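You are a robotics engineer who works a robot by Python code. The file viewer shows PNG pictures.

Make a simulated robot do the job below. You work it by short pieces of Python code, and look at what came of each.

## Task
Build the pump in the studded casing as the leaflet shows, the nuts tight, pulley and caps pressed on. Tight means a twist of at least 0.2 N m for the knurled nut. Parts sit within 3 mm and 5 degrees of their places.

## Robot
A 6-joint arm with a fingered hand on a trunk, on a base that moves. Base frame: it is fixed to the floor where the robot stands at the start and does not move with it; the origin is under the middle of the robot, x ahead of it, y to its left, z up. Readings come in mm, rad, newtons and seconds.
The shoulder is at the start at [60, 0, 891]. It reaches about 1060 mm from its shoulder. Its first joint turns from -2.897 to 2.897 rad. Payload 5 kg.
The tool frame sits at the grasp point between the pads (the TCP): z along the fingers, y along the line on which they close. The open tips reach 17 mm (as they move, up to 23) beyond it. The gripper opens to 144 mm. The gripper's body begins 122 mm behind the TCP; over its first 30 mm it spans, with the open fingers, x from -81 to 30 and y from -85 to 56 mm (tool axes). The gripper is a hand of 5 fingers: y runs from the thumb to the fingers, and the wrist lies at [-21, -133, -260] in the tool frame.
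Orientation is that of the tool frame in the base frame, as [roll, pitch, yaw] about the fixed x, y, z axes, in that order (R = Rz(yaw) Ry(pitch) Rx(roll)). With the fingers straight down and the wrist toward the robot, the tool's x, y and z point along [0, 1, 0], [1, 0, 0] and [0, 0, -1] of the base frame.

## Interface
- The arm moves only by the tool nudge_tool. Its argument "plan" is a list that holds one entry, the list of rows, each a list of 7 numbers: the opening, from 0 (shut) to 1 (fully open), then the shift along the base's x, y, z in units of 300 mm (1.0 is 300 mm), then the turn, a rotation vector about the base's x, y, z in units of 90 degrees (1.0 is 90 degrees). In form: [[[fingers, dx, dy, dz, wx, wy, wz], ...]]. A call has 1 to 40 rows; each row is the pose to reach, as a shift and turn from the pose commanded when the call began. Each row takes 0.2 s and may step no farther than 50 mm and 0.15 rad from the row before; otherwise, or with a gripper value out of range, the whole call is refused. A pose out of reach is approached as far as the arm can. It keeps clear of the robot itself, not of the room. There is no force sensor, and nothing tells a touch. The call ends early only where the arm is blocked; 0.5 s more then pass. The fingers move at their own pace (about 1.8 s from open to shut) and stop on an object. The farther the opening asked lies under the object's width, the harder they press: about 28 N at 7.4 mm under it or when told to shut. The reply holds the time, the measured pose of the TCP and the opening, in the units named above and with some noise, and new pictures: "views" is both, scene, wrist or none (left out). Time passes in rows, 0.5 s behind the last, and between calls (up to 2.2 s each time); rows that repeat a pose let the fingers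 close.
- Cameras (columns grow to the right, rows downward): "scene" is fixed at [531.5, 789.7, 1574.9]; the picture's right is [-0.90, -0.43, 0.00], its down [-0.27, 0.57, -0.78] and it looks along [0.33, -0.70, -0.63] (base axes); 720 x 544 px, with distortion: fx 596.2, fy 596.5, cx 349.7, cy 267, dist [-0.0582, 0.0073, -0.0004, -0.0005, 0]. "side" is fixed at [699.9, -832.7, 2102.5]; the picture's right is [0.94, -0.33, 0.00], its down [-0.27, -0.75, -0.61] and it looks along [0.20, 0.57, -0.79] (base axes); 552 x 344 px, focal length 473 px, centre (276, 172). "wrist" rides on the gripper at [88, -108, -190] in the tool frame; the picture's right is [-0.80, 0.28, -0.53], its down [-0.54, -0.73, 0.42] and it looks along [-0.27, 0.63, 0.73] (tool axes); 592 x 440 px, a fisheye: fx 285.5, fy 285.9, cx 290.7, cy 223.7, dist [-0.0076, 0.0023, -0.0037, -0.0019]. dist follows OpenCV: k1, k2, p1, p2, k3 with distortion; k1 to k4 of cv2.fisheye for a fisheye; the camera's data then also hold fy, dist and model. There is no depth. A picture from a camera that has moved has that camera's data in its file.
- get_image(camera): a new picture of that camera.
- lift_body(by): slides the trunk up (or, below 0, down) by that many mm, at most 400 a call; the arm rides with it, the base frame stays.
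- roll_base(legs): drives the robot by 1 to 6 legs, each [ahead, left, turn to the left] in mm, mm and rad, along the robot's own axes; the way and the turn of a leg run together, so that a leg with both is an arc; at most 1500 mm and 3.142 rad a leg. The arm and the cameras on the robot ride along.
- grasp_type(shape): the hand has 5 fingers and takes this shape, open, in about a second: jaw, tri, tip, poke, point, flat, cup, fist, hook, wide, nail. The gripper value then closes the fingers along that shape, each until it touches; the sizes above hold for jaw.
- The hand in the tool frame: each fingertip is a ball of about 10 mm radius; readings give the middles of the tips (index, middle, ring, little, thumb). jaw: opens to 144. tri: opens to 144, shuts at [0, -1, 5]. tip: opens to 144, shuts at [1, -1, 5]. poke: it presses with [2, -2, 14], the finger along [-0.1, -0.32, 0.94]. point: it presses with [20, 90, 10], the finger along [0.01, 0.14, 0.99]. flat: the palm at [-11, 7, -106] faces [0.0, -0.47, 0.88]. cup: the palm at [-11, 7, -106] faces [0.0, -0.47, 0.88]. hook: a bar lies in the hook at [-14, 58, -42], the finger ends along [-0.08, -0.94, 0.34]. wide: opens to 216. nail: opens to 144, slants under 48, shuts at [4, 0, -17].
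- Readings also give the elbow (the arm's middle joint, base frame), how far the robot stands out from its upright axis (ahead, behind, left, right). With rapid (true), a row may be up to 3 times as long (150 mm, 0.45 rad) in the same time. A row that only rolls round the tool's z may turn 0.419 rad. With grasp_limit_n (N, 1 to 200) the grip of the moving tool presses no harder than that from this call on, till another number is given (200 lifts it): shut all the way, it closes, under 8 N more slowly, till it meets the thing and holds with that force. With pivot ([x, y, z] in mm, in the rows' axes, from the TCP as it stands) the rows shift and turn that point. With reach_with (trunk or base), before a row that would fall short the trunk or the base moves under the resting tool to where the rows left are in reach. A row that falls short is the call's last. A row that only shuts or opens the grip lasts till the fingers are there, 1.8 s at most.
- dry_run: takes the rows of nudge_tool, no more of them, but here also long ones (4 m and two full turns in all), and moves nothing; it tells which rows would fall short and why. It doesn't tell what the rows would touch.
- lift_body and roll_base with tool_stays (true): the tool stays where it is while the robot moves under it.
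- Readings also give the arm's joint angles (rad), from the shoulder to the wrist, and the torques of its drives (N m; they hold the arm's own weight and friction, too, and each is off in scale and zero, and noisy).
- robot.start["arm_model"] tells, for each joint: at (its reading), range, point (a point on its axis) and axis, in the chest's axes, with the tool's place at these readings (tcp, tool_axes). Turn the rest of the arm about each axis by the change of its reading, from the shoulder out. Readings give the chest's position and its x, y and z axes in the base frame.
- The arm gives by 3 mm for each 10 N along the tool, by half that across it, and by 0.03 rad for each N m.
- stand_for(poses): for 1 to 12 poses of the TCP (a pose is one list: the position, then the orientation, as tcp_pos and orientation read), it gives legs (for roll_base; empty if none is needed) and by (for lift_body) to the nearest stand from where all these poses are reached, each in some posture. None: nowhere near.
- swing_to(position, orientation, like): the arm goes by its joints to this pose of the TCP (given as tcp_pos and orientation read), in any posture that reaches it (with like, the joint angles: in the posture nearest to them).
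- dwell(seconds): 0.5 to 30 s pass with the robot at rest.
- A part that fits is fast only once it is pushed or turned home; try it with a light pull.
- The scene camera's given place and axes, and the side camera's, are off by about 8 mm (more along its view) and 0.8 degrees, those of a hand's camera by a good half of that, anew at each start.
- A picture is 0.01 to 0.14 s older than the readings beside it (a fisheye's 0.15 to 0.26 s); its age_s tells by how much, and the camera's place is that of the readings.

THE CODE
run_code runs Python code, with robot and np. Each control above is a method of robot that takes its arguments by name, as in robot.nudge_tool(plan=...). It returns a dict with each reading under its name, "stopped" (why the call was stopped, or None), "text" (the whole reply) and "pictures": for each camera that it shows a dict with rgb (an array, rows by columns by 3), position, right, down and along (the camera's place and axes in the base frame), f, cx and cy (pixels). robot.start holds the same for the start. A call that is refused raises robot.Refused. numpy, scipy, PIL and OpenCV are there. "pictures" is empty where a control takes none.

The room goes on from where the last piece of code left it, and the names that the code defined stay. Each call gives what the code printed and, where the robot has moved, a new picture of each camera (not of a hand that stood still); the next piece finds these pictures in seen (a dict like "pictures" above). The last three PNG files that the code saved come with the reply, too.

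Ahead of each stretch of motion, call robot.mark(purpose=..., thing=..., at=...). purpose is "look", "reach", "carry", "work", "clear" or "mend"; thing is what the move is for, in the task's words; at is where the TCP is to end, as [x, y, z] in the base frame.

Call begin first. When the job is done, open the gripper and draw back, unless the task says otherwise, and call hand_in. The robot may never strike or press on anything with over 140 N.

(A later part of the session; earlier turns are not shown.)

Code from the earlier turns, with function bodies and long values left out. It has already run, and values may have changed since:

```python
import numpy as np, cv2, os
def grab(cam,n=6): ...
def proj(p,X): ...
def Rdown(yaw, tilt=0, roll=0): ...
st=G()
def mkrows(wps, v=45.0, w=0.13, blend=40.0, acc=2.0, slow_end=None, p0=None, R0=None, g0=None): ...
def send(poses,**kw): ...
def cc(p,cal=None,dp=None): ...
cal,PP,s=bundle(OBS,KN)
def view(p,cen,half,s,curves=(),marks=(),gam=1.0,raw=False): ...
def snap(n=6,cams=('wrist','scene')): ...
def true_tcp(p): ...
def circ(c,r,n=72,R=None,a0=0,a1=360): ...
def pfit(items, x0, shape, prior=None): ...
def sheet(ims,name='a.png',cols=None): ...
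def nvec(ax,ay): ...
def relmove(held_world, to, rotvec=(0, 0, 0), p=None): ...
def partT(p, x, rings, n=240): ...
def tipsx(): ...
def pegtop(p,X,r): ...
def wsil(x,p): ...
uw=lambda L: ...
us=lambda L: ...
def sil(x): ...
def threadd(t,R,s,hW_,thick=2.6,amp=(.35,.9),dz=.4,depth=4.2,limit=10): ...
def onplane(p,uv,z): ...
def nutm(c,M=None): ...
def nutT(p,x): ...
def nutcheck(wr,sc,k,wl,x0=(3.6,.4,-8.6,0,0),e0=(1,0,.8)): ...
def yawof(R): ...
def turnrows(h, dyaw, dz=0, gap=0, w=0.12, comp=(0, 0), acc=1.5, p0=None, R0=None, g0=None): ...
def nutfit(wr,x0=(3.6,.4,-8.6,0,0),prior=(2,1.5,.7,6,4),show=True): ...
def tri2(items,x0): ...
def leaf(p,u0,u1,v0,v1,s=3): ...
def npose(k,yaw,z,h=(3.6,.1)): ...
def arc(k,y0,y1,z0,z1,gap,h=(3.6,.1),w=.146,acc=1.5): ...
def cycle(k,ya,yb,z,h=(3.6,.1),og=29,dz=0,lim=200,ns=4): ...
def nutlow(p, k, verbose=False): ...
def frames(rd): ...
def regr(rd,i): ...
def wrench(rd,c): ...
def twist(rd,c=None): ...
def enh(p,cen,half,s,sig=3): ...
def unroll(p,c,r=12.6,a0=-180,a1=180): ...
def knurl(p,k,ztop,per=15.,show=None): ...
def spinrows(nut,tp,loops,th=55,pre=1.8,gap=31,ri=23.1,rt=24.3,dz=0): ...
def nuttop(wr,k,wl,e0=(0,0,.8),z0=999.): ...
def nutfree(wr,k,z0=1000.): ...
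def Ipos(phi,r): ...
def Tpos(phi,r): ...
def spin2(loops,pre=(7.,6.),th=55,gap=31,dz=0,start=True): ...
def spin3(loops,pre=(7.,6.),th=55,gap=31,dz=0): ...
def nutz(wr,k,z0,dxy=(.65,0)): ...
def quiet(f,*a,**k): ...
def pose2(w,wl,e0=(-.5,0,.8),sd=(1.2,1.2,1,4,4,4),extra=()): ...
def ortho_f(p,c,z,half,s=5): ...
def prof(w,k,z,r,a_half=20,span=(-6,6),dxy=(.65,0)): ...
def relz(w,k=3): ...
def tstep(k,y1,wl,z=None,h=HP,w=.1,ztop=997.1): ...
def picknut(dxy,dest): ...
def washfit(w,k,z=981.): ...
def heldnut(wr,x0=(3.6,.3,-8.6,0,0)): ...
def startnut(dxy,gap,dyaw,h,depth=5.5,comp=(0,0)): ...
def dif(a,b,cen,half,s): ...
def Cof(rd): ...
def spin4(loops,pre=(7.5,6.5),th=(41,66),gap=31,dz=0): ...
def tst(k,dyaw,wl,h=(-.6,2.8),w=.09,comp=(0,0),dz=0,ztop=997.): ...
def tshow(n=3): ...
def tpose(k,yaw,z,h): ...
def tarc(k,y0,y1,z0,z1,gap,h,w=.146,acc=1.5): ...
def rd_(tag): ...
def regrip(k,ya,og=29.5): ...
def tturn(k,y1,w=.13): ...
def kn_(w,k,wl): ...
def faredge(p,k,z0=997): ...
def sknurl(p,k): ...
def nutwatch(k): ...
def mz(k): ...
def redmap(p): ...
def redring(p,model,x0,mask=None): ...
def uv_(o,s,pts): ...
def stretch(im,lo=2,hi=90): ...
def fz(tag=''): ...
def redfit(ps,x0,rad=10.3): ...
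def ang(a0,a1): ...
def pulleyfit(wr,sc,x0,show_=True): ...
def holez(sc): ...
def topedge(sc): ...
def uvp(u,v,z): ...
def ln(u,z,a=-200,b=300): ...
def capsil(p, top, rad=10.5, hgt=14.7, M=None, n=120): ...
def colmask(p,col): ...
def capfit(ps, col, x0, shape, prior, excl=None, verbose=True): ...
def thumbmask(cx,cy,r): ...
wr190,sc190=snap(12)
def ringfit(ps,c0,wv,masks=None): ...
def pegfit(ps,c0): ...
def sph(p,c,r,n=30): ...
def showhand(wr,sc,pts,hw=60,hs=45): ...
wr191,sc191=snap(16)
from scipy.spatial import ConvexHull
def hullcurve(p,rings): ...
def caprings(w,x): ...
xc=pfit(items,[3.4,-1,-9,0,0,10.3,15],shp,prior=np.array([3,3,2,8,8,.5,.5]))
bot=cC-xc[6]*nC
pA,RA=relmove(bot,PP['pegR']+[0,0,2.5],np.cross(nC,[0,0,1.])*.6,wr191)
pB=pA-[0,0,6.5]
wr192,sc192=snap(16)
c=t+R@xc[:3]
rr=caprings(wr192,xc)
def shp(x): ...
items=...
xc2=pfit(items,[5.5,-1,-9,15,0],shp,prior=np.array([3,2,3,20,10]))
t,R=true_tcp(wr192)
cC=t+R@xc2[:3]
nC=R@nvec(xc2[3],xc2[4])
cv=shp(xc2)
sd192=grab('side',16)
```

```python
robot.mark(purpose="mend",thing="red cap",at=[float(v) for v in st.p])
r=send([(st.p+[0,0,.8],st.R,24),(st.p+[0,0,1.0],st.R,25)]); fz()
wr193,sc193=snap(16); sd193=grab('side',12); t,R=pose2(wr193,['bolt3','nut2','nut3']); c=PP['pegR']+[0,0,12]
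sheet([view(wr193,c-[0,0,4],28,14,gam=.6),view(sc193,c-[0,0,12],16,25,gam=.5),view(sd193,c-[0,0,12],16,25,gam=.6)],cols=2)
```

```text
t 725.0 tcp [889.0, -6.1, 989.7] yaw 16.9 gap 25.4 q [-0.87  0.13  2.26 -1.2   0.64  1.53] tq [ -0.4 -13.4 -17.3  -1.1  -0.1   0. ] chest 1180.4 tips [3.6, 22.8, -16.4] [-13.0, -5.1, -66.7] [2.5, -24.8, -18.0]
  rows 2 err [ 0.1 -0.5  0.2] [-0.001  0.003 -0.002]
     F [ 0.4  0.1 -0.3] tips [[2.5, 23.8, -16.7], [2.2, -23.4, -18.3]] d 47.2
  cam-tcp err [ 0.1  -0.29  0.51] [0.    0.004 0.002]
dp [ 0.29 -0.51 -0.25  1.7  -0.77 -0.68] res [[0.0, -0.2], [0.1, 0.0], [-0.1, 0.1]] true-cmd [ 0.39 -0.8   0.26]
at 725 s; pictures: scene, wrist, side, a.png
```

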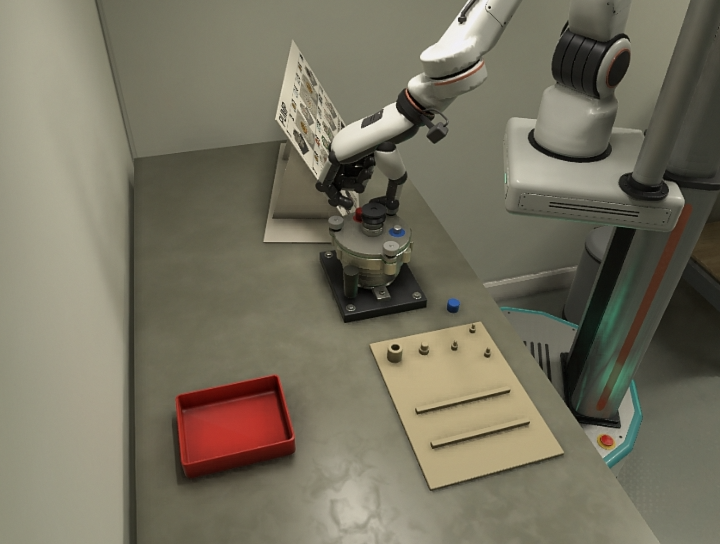

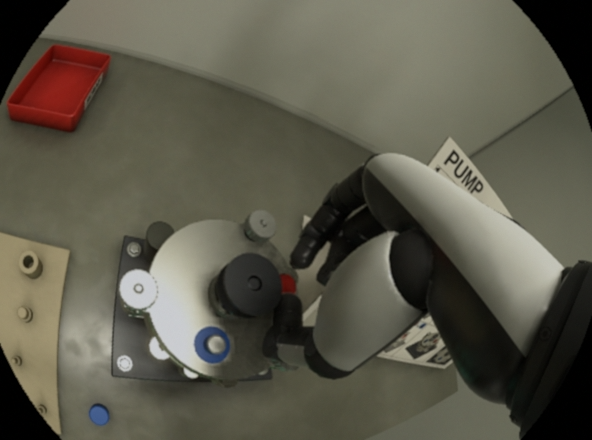

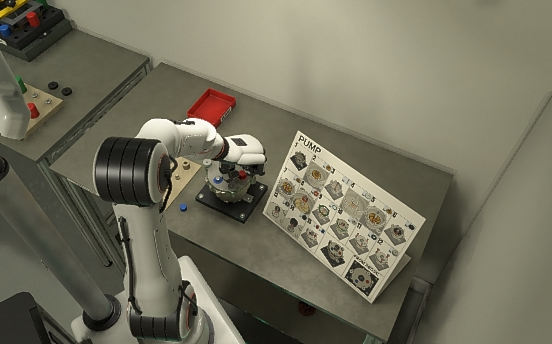

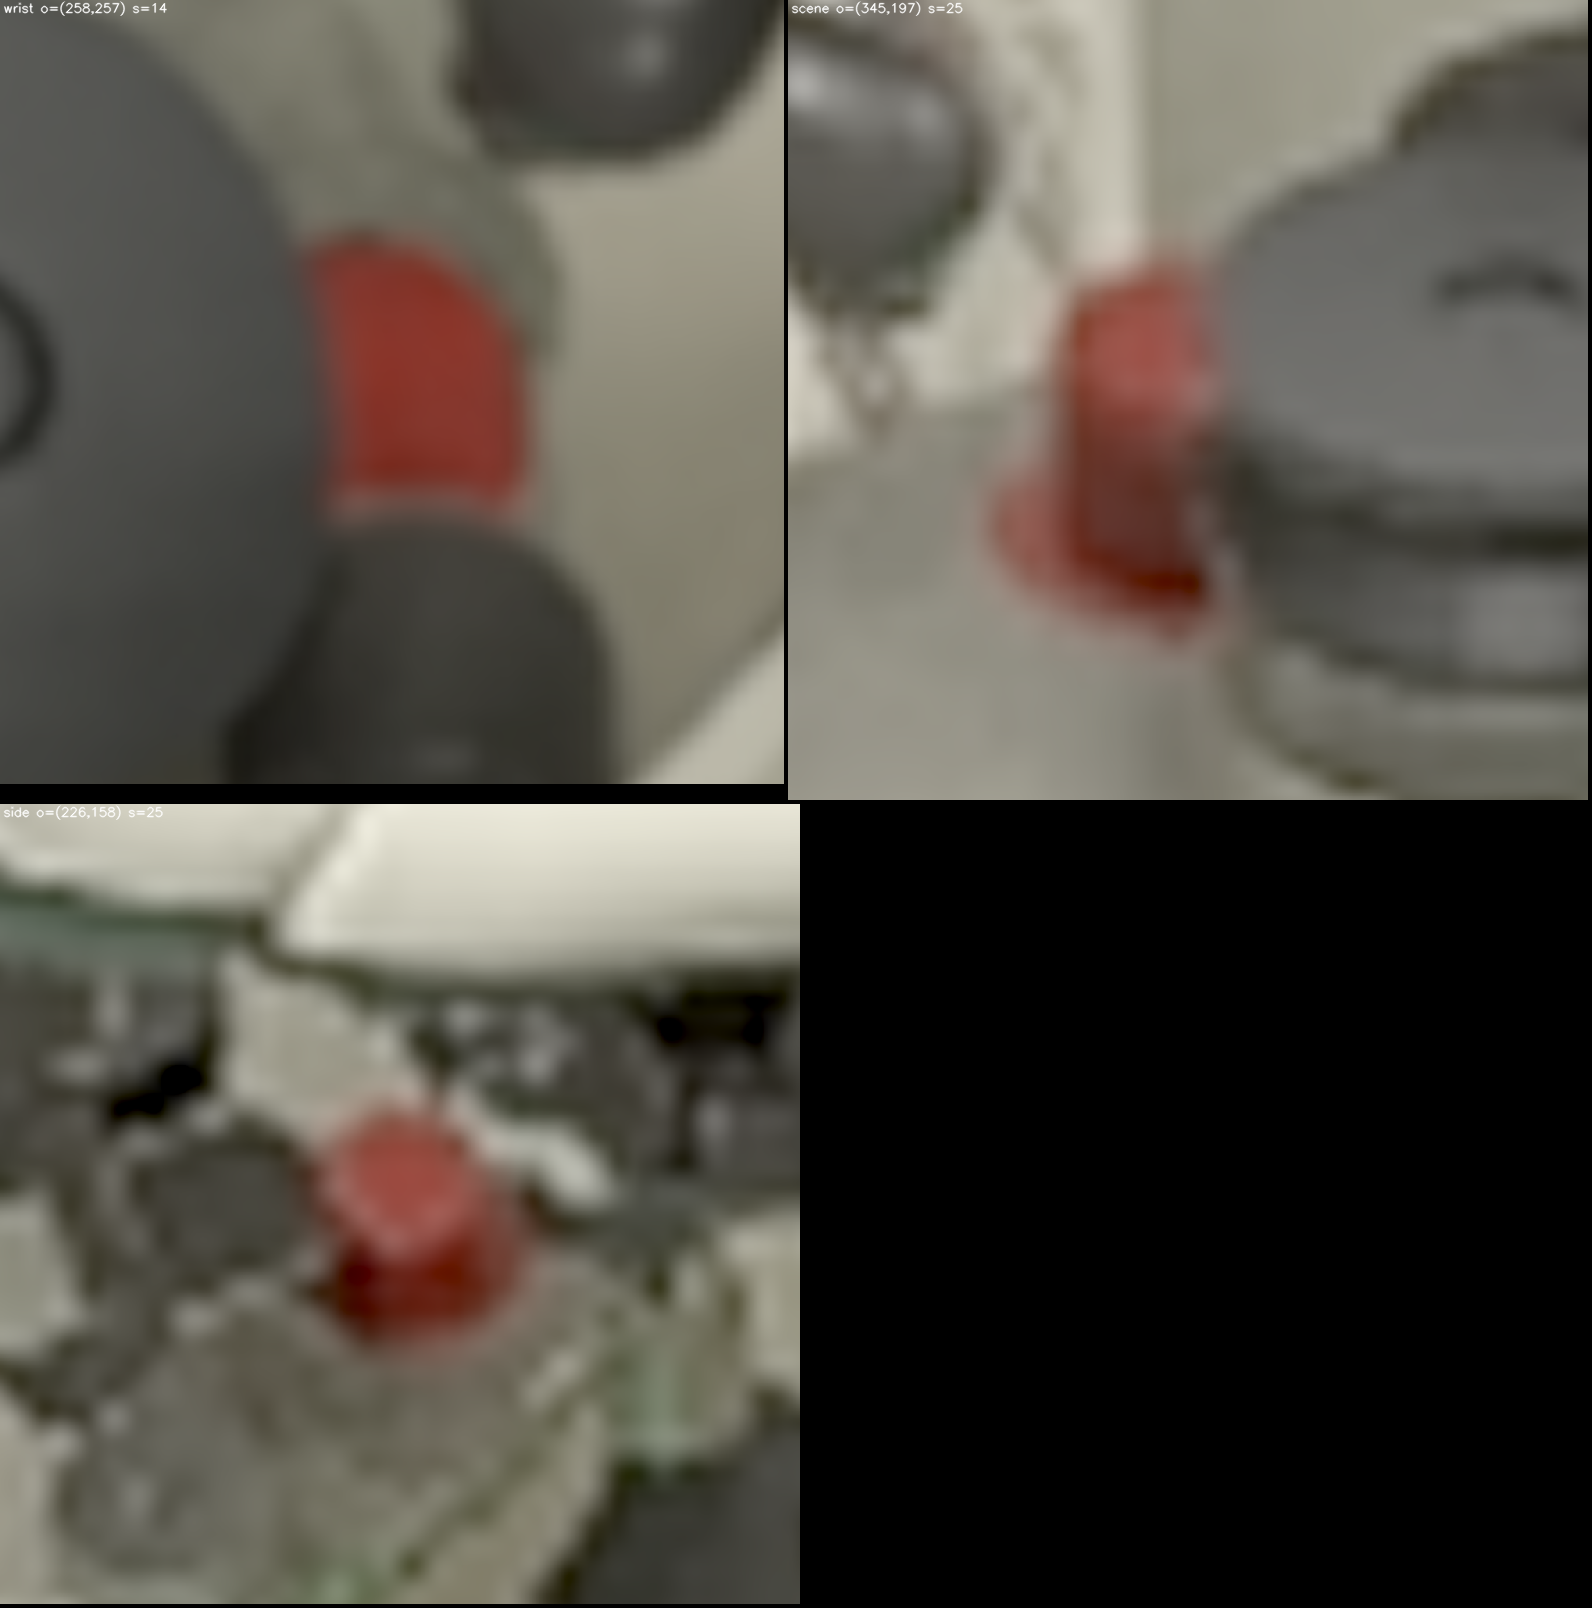

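```python
def wrings(x,R_=10.45,H=15.9):
    nw=np.array([np.tan(np.radians(x[3])),np.tan(np.radians(x[4])),1.]); nw/=np.linalg.norm(nw); e1=np.cross([0,1,0],nw); e1/=np.linalg.norm(e1); M=np.stack([e1,np.cross(nw,e1),nw],1)
    return [circ(x[:3]-d*nw,r_,120,M) for d,r_ in [(0,R_-1.1),(1.1,R_),(H,R_),(.55,R_-.55)]]
def shp(x):
    r1=wrings(x); return [hullcurve(wr193,r1[:3]),hullcurve(sc193,r1[:3]),r1[3],hullcurve(sd193,r1[:3])]
items=[(wr193,0,uv_((258,257),14,[(360,236),(440,252),(500,315),(527,400),(528,470)])),
       (sc193,1,uv_((345,197),25,[(382,252),(287,290),(265,370),(265,500),(312,582),(392,610)])),
       (sc193,2,uv_((345,197),25,[(382,412)]))]
xr2=pfit(items,[886.5,-2.5,995,0,0],shp,prior=np.array([2,2,5,6,6]))
cv=shp(xr2); t,R=true_tcp(wr193); print(R.T@(xr2[:3]-t))
sheet([view(wr193,c-[0,0,4],28,14,curves=[cv[0][::5]],gam=.6),view(sc193,c-[0,0,12],16,25,curves=[cv[1][::5],cv[2][::4],circ(PP['pegR']-[0,0,9.3],13.56,40)],gam=.5),view(sd193,c-[0,0,12],16,25,curves=[cv[3][::5]],gam=.6)],cols=2)
```

```text
pfit [886.65  -2.83 995.18  -0.83   1.16] res [ 0.3 -0.5 -0.3  0.2  0.   0.   0.   0.2  0.3 -0.1 -0.4 -0.1  0.  -0.   0.  -0.   0.1]
[ 4.139 -1.564 -5.453]
at 725 s; pictures: a.png
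```

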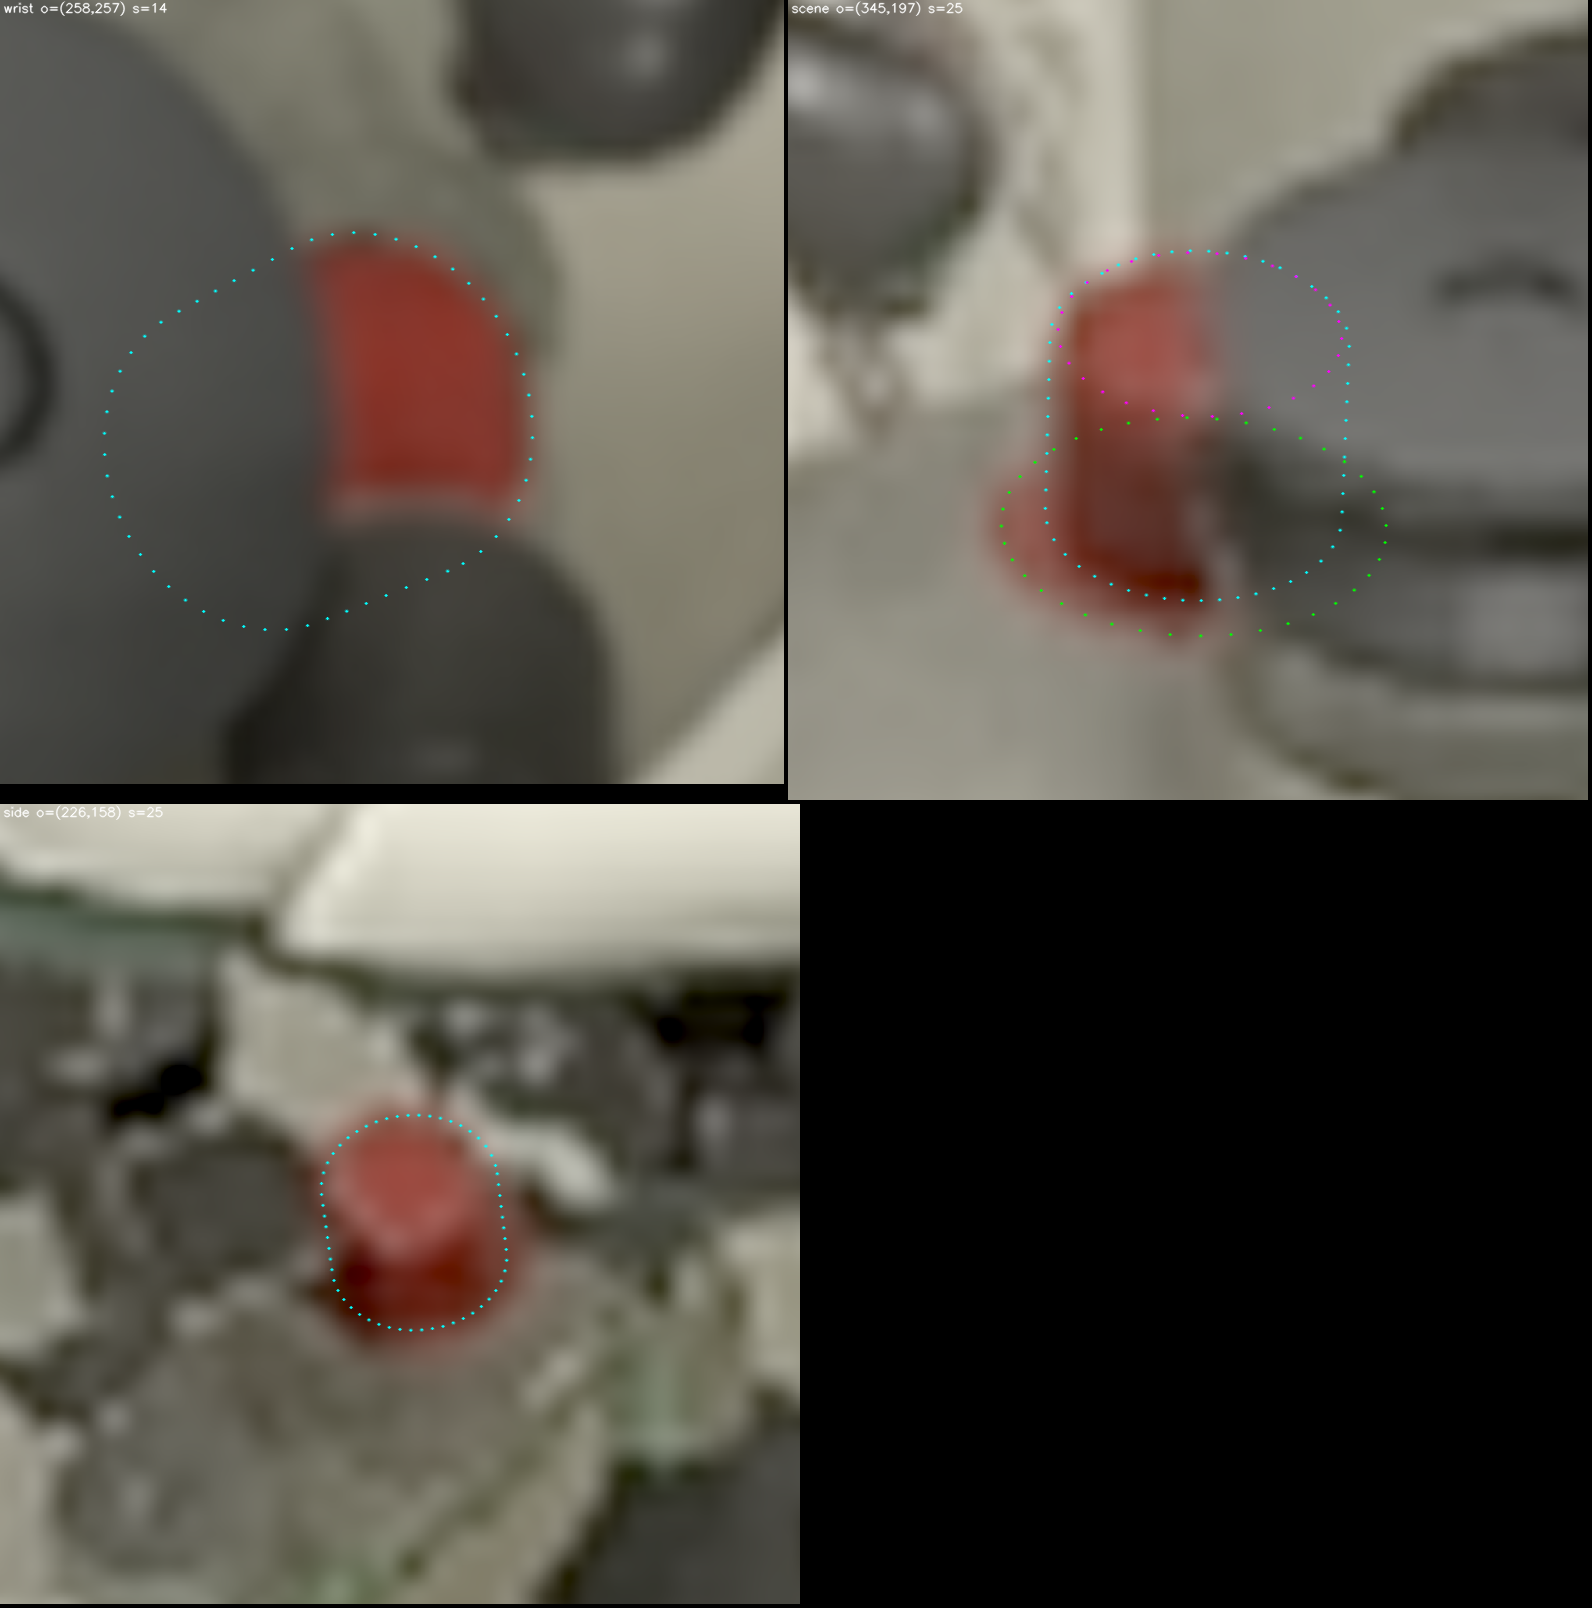

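```python
hb=R.T@(xr2[:3]-t); Rr=st.R.copy(); pg=st.p+R@(hb-np.array([3.5,-.9,-10.8]))
robot.mark(purpose="work",thing="red cap",at=[float(v) for v in pg])
r=send([((st.p+pg)/2,Rr,23),(pg,Rr,21),(pg,Rr,17)]+[(pg,Rr,0)]*4,grasp_limit_n=26); fz('pinched')
tp=tipsx()
if 34<np.linalg.norm(tp[0]-tp[2])<40:
    r=send(mkrows([(pg-[0,0,9],Rr,0)],v=2.4,acc=1)); fz('pressed')
wr194,sc194=snap(16); t,R=pose2(wr194,['bolt3','nut2','nut3'],e0=(0,-.8,7),sd=(1.5,1.5,5,6,6,6))
r1=wrings(xr2)
sheet([view(wr194,c-[0,0,4],28,14,curves=[hullcurve(wr194,r1[:3])[::5]],gam=.6),view(sc194,c-[0,0,12],16,25,curves=[hullcurve(sc194,r1[:3])[::5],r1[3][::4]],gam=.5)],cols=2)
```

```text
t 727.3 tcp [889.3, -6.6, 985.1] yaw 16.9 gap 12.9 q [-0.87  0.14  2.26 -1.22  0.63  1.55] tq [ -1.3 -13.1 -16.4  -0.6  -0.1   0. ] chest 1180.4 tips [3.3, 15.8, -17.0] [-12.3, -5.9, -71.3] [2.9, -17.0, -17.7]
  rows 7 err [ 1.2 -1.3  0.9] [ 0.     0.001 -0.002]
    pinched F [-2.7 -0.3 -0.4] tips [[3.3, 16.6, -16.0], [3.0, -17.0, -18.8]] d 33.7
  cam-tcp err [ 0.48 -0.67  0.14] [0.002 0.002 0.002]
dp [ 0.8  -0.9  -0.43  2.03  0.3  -1.58] res [[-0.0, -0.1], [0.1, -0.0], [-0.0, 0.1]] true-cmd [ 1.28 -1.57 -0.29]
at 727 s; pictures: scene, wrist, side, a.png
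```

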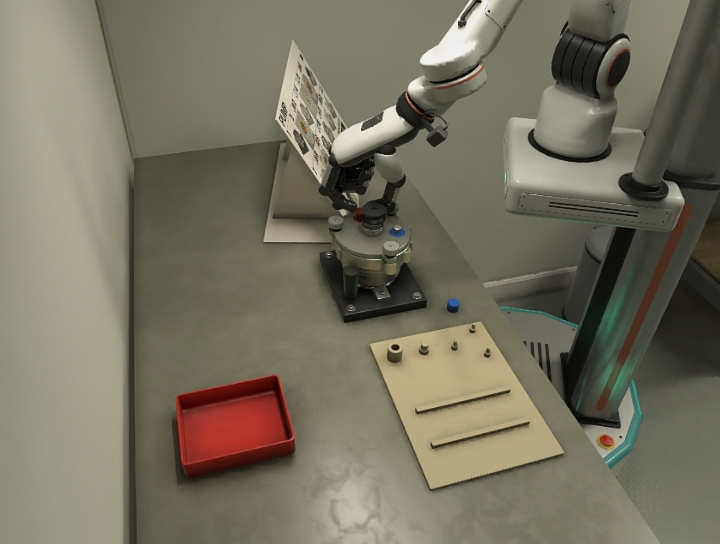

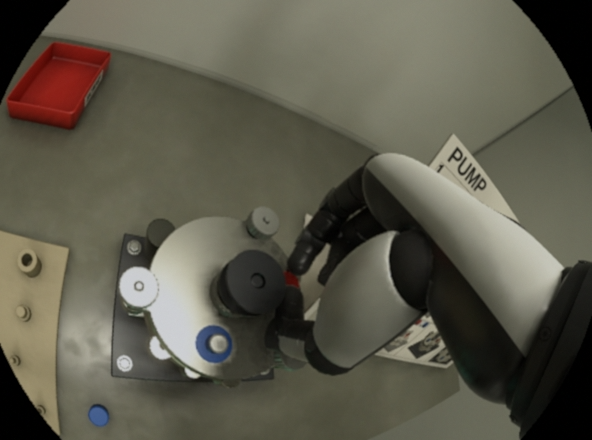

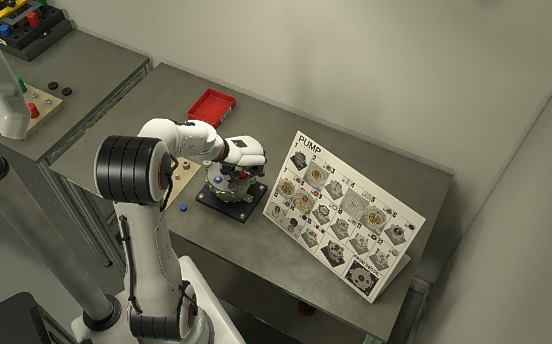

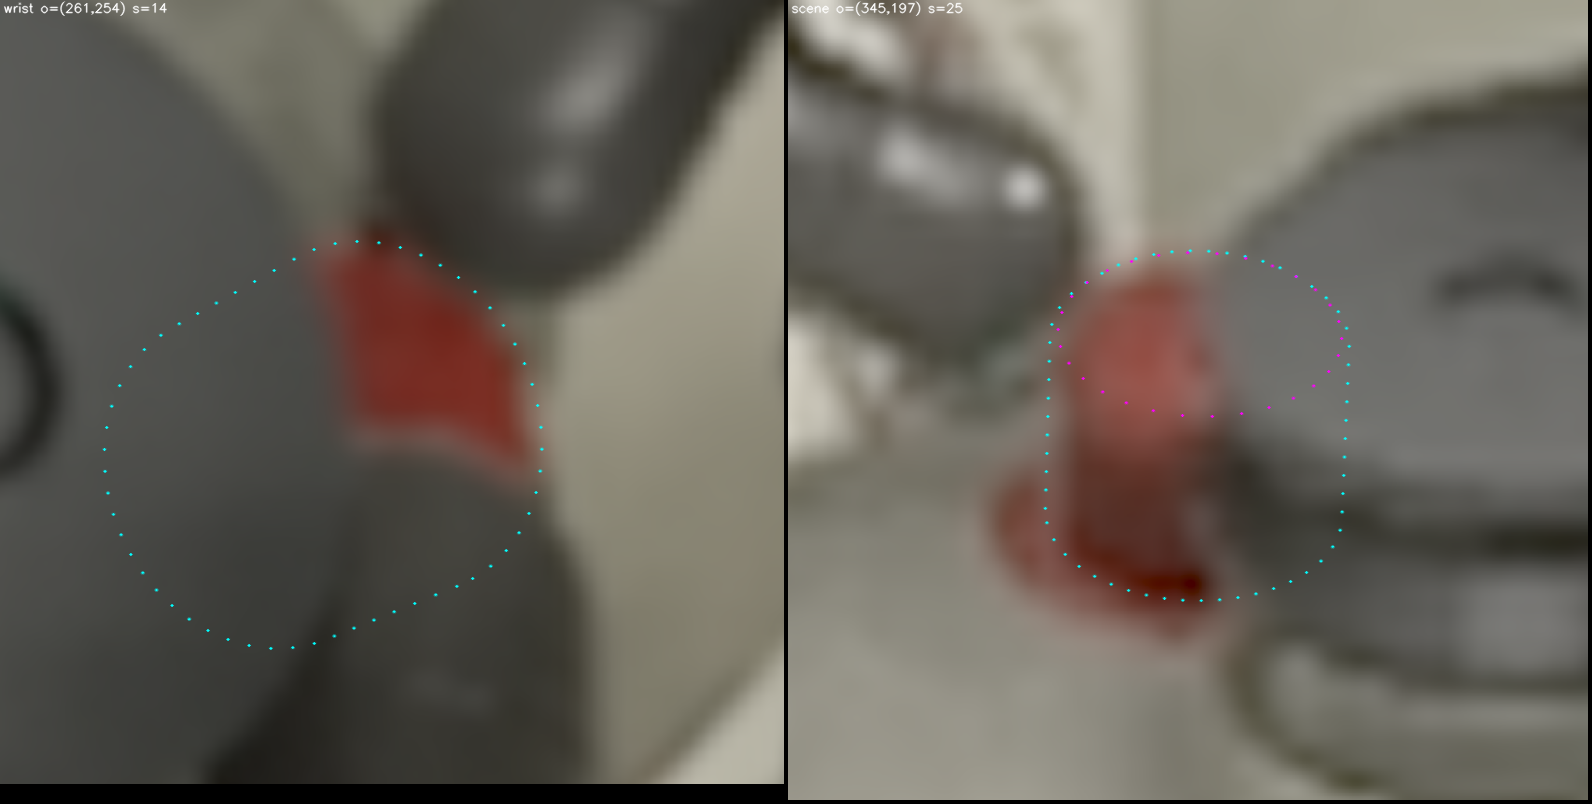

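```python
r=send(mkrows([(st.p+[.3,0,-9],st.R,0)],v=2.4,acc=1)); fz('pressed')
wr195,sc195=snap(16); t,R=pose2(wr195,['bolt3','nut2','nut3'],e0=(0,-.8,7),sd=(1.5,1.5,5,6,6,6)); sd195=grab('side',12)
sheet([view(wr195,c-[0,0,4],28,14,curves=[hullcurve(wr195,r1[:3])[::5]],gam=.6),view(sc195,c-[0,0,12],16,25,curves=[hullcurve(sc195,r1[:3])[::5],r1[3][::4]],gam=.5),view(sd195,c-[0,0,12],20,20,curves=[hullcurve(sd195,r1[:3])[::5]],gam=.6)],cols=2)
```

```text
t 728.7 tcp [889.1, -5.8, 982.4] yaw 16.9 gap 15.9 q [-0.87  0.15  2.26 -1.23  0.62  1.58] tq [ -1.1  -8.4 -10.4  -0.4  -0.4  -0. ] chest 1180.6 tips [4.0, 15.7, -17.2] [-11.9, -6.5, -72.4] [3.1, -17.8, -20.2]
  rows 5 err [ 0.7 -0.5  7.2] [ 0.006  0.001 -0.002]
    pressed F [ -1.1   1.6 -12.4] tips [[3.4, 16.3, -17.0], [2.1, -17.6, -20.7]] d 34.1
  cam-tcp err [0.87 1.59 7.9 ] [0.008 0.002 0.001]
dp [-0.01 -1.9  -1.45  1.2  -1.64 -1.62] res [[0.1, -0.1], [0.0, 0.0], [-0.0, 0.0]] true-cmd [ 0.85 -0.31  6.45]
at 729 s; pictures: scene, wrist, side, a.png
```

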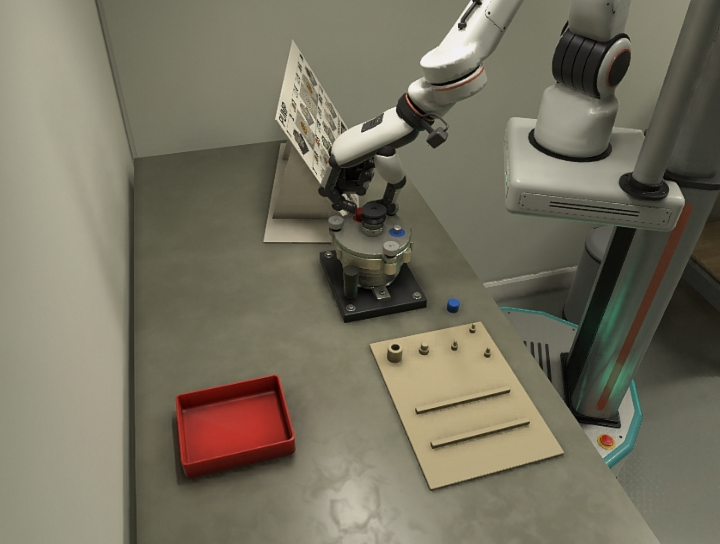

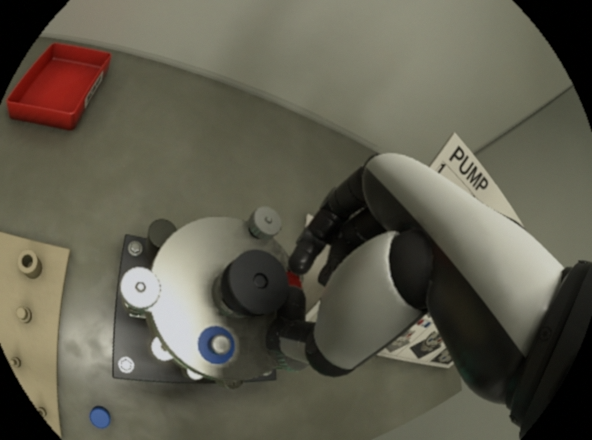

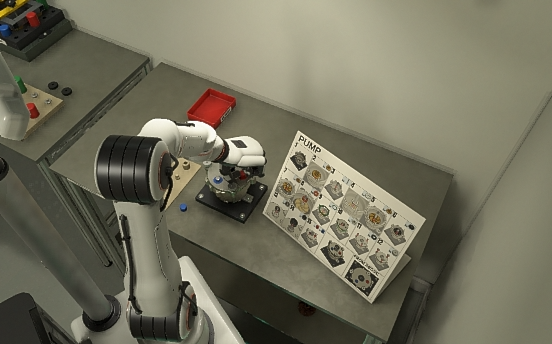

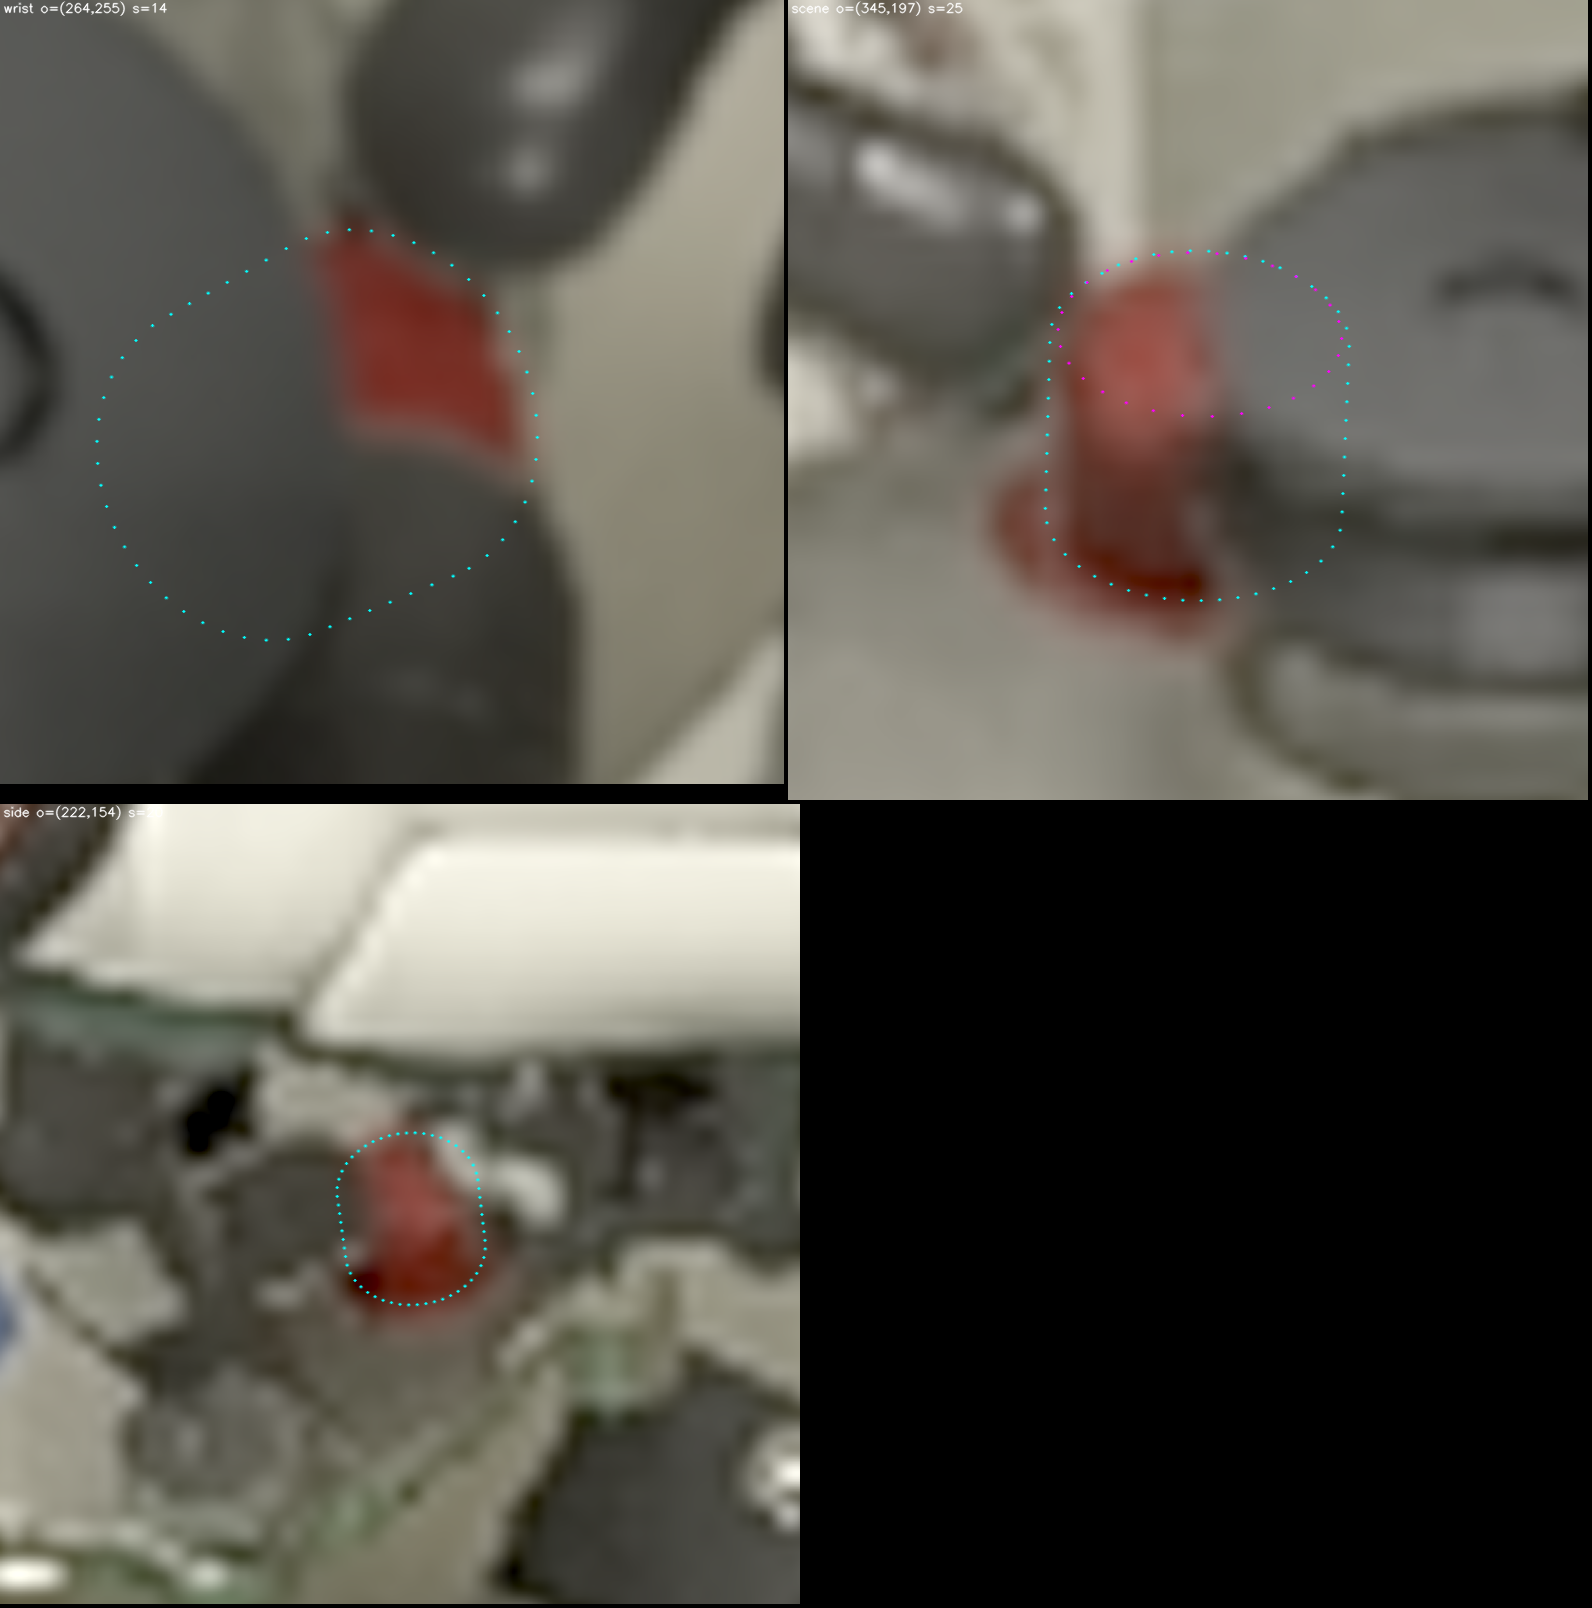

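```python
r=send(mkrows([(st.p+[0,0,-7.5],st.R,0)],v=2.6,acc=1)); fz('pressed')
wr196,sc196=snap(12)
r=send(mkrows([(np.r_[st.p[:2],988.2],st.R,0)],v=5,acc=1.2)); fz('pulled')
wr197,sc197=snap(16); t,R=pose2(wr197,['bolt3','nut2','nut3'],e0=(0,-.8,-2),sd=(1.5,1.5,5,6,6,6))
sheet([view(wr197,c-[0,0,4],28,14,curves=[hullcurve(wr197,r1[:3])[::5]],gam=.6),view(sc197,c-[0,0,12],16,25,curves=[hullcurve(sc197,r1[:3])[::5],r1[3][::4]],gam=.5),view(sc196,c-[0,0,12],16,25,curves=[hullcurve(sc196,r1[:3])[::5],r1[3][::4]],gam=.5)],cols=2)
```

```text
t 729.6 tcp [888.4, -4.1, 980.1] yaw 16.9 gap 17.8 q [-0.87  0.16  2.26 -1.24  0.61  1.6 ] tq [-1.8 -5.1 -7.1  0.  -0.6 -0.1] chest 1180.3 tips [4.1, 16.1, -16.9] [-11.9, -6.5, -72.4] [1.9, -17.7, -20.9]
  rows 4 err [ 0.   1.2 12.4] [ 0.009 -0.    -0.002]
    pressed F [ -2.    2.  -19.3] tips [[3.1, 17.2, -17.5], [1.2, -17.9, -21.2]] d 35.3
  cam-tcp err [ 0.13  1.48 13.43] [0.01  0.    0.001]
t 731.3 tcp [889.6, -5.3, 989.2] yaw 16.8 gap 13.0 q [-0.87  0.14  2.25 -1.2   0.64  1.53] tq [ -1.6 -13.1 -19.3  -1.   -0.4   0.2] chest 1179.8 tips [4.4, 15.5, -16.0] [-11.9, -6.5, -72.4] [3.5, -17.4, -19.0]
  rows 6 err [ 1.2 -0.   1. ] [ 0.001  0.002 -0.003]
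    pulled F [ 0.5  2.9 -1.2] tips [[3.4, 16.3, -16.0], [2.8, -16.3, -19.7]] d 32.8
  cam-tcp err [0.13 0.35 1.59] [-0.001  0.004  0.   ]
dp [ 0.98 -0.52 -1.33  3.82 -1.7   0.33] res [[0.0, -0.2], [0.1, 0.1], [-0.1, -0.0]] true-cmd [ 1.1  -0.17  0.26]
at 731 s; pictures: scene, wrist, side, a.png
```

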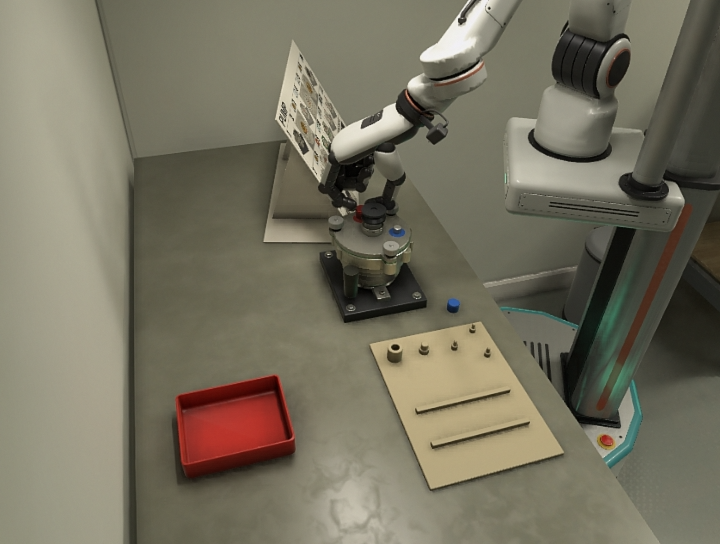

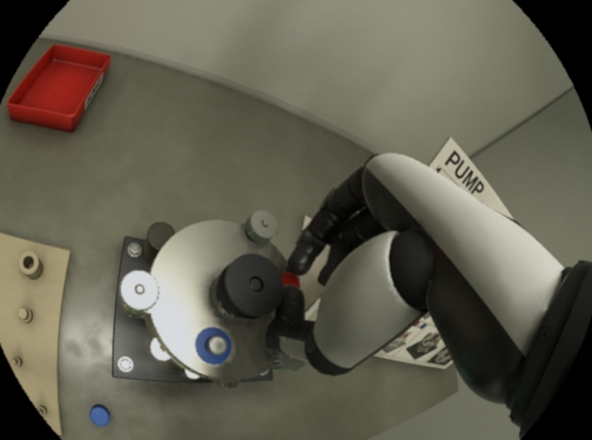

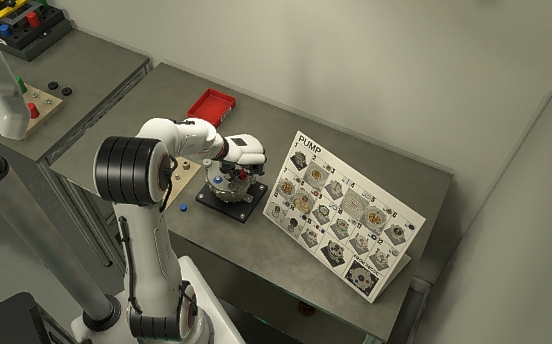

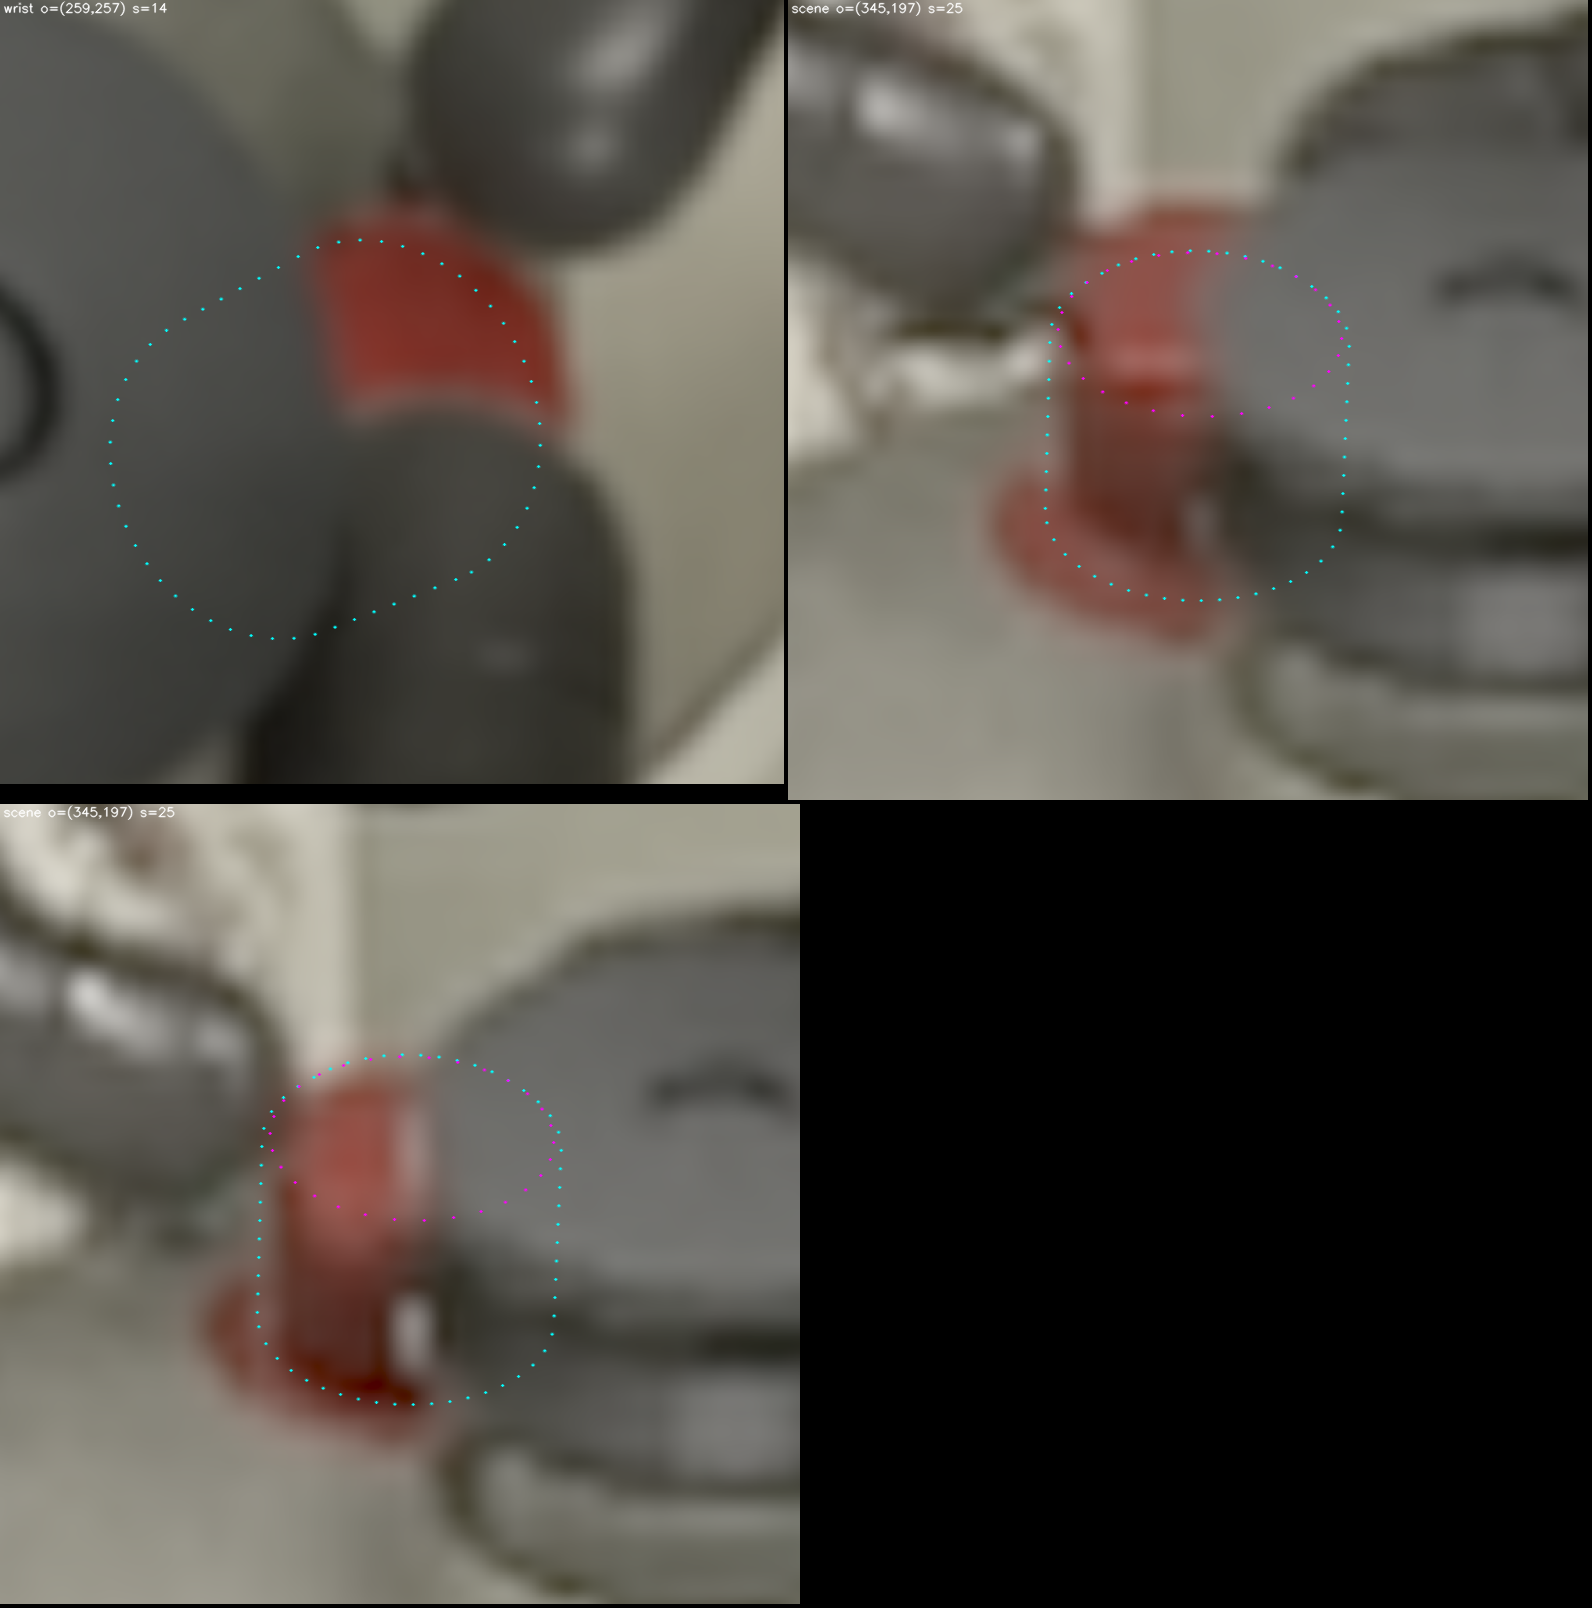

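```python
robot.mark(purpose="work",thing="red cap",at=[888.,-5.,985.])
p0=st.p.copy(); R0=st.R.copy(); Rn=Rdown(15)
pc=np.r_[PP['pegR'][:2],993.5]-Rn@np.array([4.0,-.5,0])-np.array([.8,-.6,0])
rows=[(p0+[0,-.3,-2],R0,0),(p0+[0,-.5,-3.6],R0,0),(p0+[0,-.5,-3.6],R0,22),(p0+[0,-.3,-1],R0,22),(pc,Rn,21),(pc,Rn,10)]+[(pc,Rn,0)]*3
r=send(rows,grasp_limit_n=26); fz('shut')
wr198,sc198=snap(12); t,R=pose2(wr198,['bolt3','nut2','nut3']); print(R.T@(xr2[:3]-t))
sheet([view(wr198,c-[0,0,4],28,14,curves=[hullcurve(wr198,r1[:3])[::5]],gam=.6),view(sc198,c-[0,0,2],24,16,curves=[hullcurve(sc198,r1[:3])[::5],r1[3][::4]],gam=.5)],cols=2)
```

```text
t 735.8 tcp [888.7, -4.5, 993.9] yaw 14.7 gap 0.2 q [-0.88  0.13  2.26 -1.21  0.66  1.57] tq [ -0.4 -13.6 -17.4  -1.   -0.    0. ] chest 1179.8 tips [5.7, 5.8, -16.2] [-11.9, -5.5, -75.6] [2.1, -8.0, -19.6]
  rows 9 err [1.4 1.1 0.4] [-0.001 -0.001 -0.006]
    shut F [-0.8 -0.4  0.7] tips [[5.2, 6.3, -16.5], [1.8, -8.1, -19.5]] d 15.1
  cam-tcp err [0.53 0.61 0.94] [ 0.     0.003 -0.002]
dp [ 0.54 -0.81 -0.55  2.03 -0.99 -0.85] res [[0.0, -0.3], [0.2, 0.0], [-0.2, 0.2]] true-cmd [ 1.07 -0.21  0.39]
[ 3.345 -0.86  -1.277]
at 736 s; pictures: scene, wrist, side, a.png
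```

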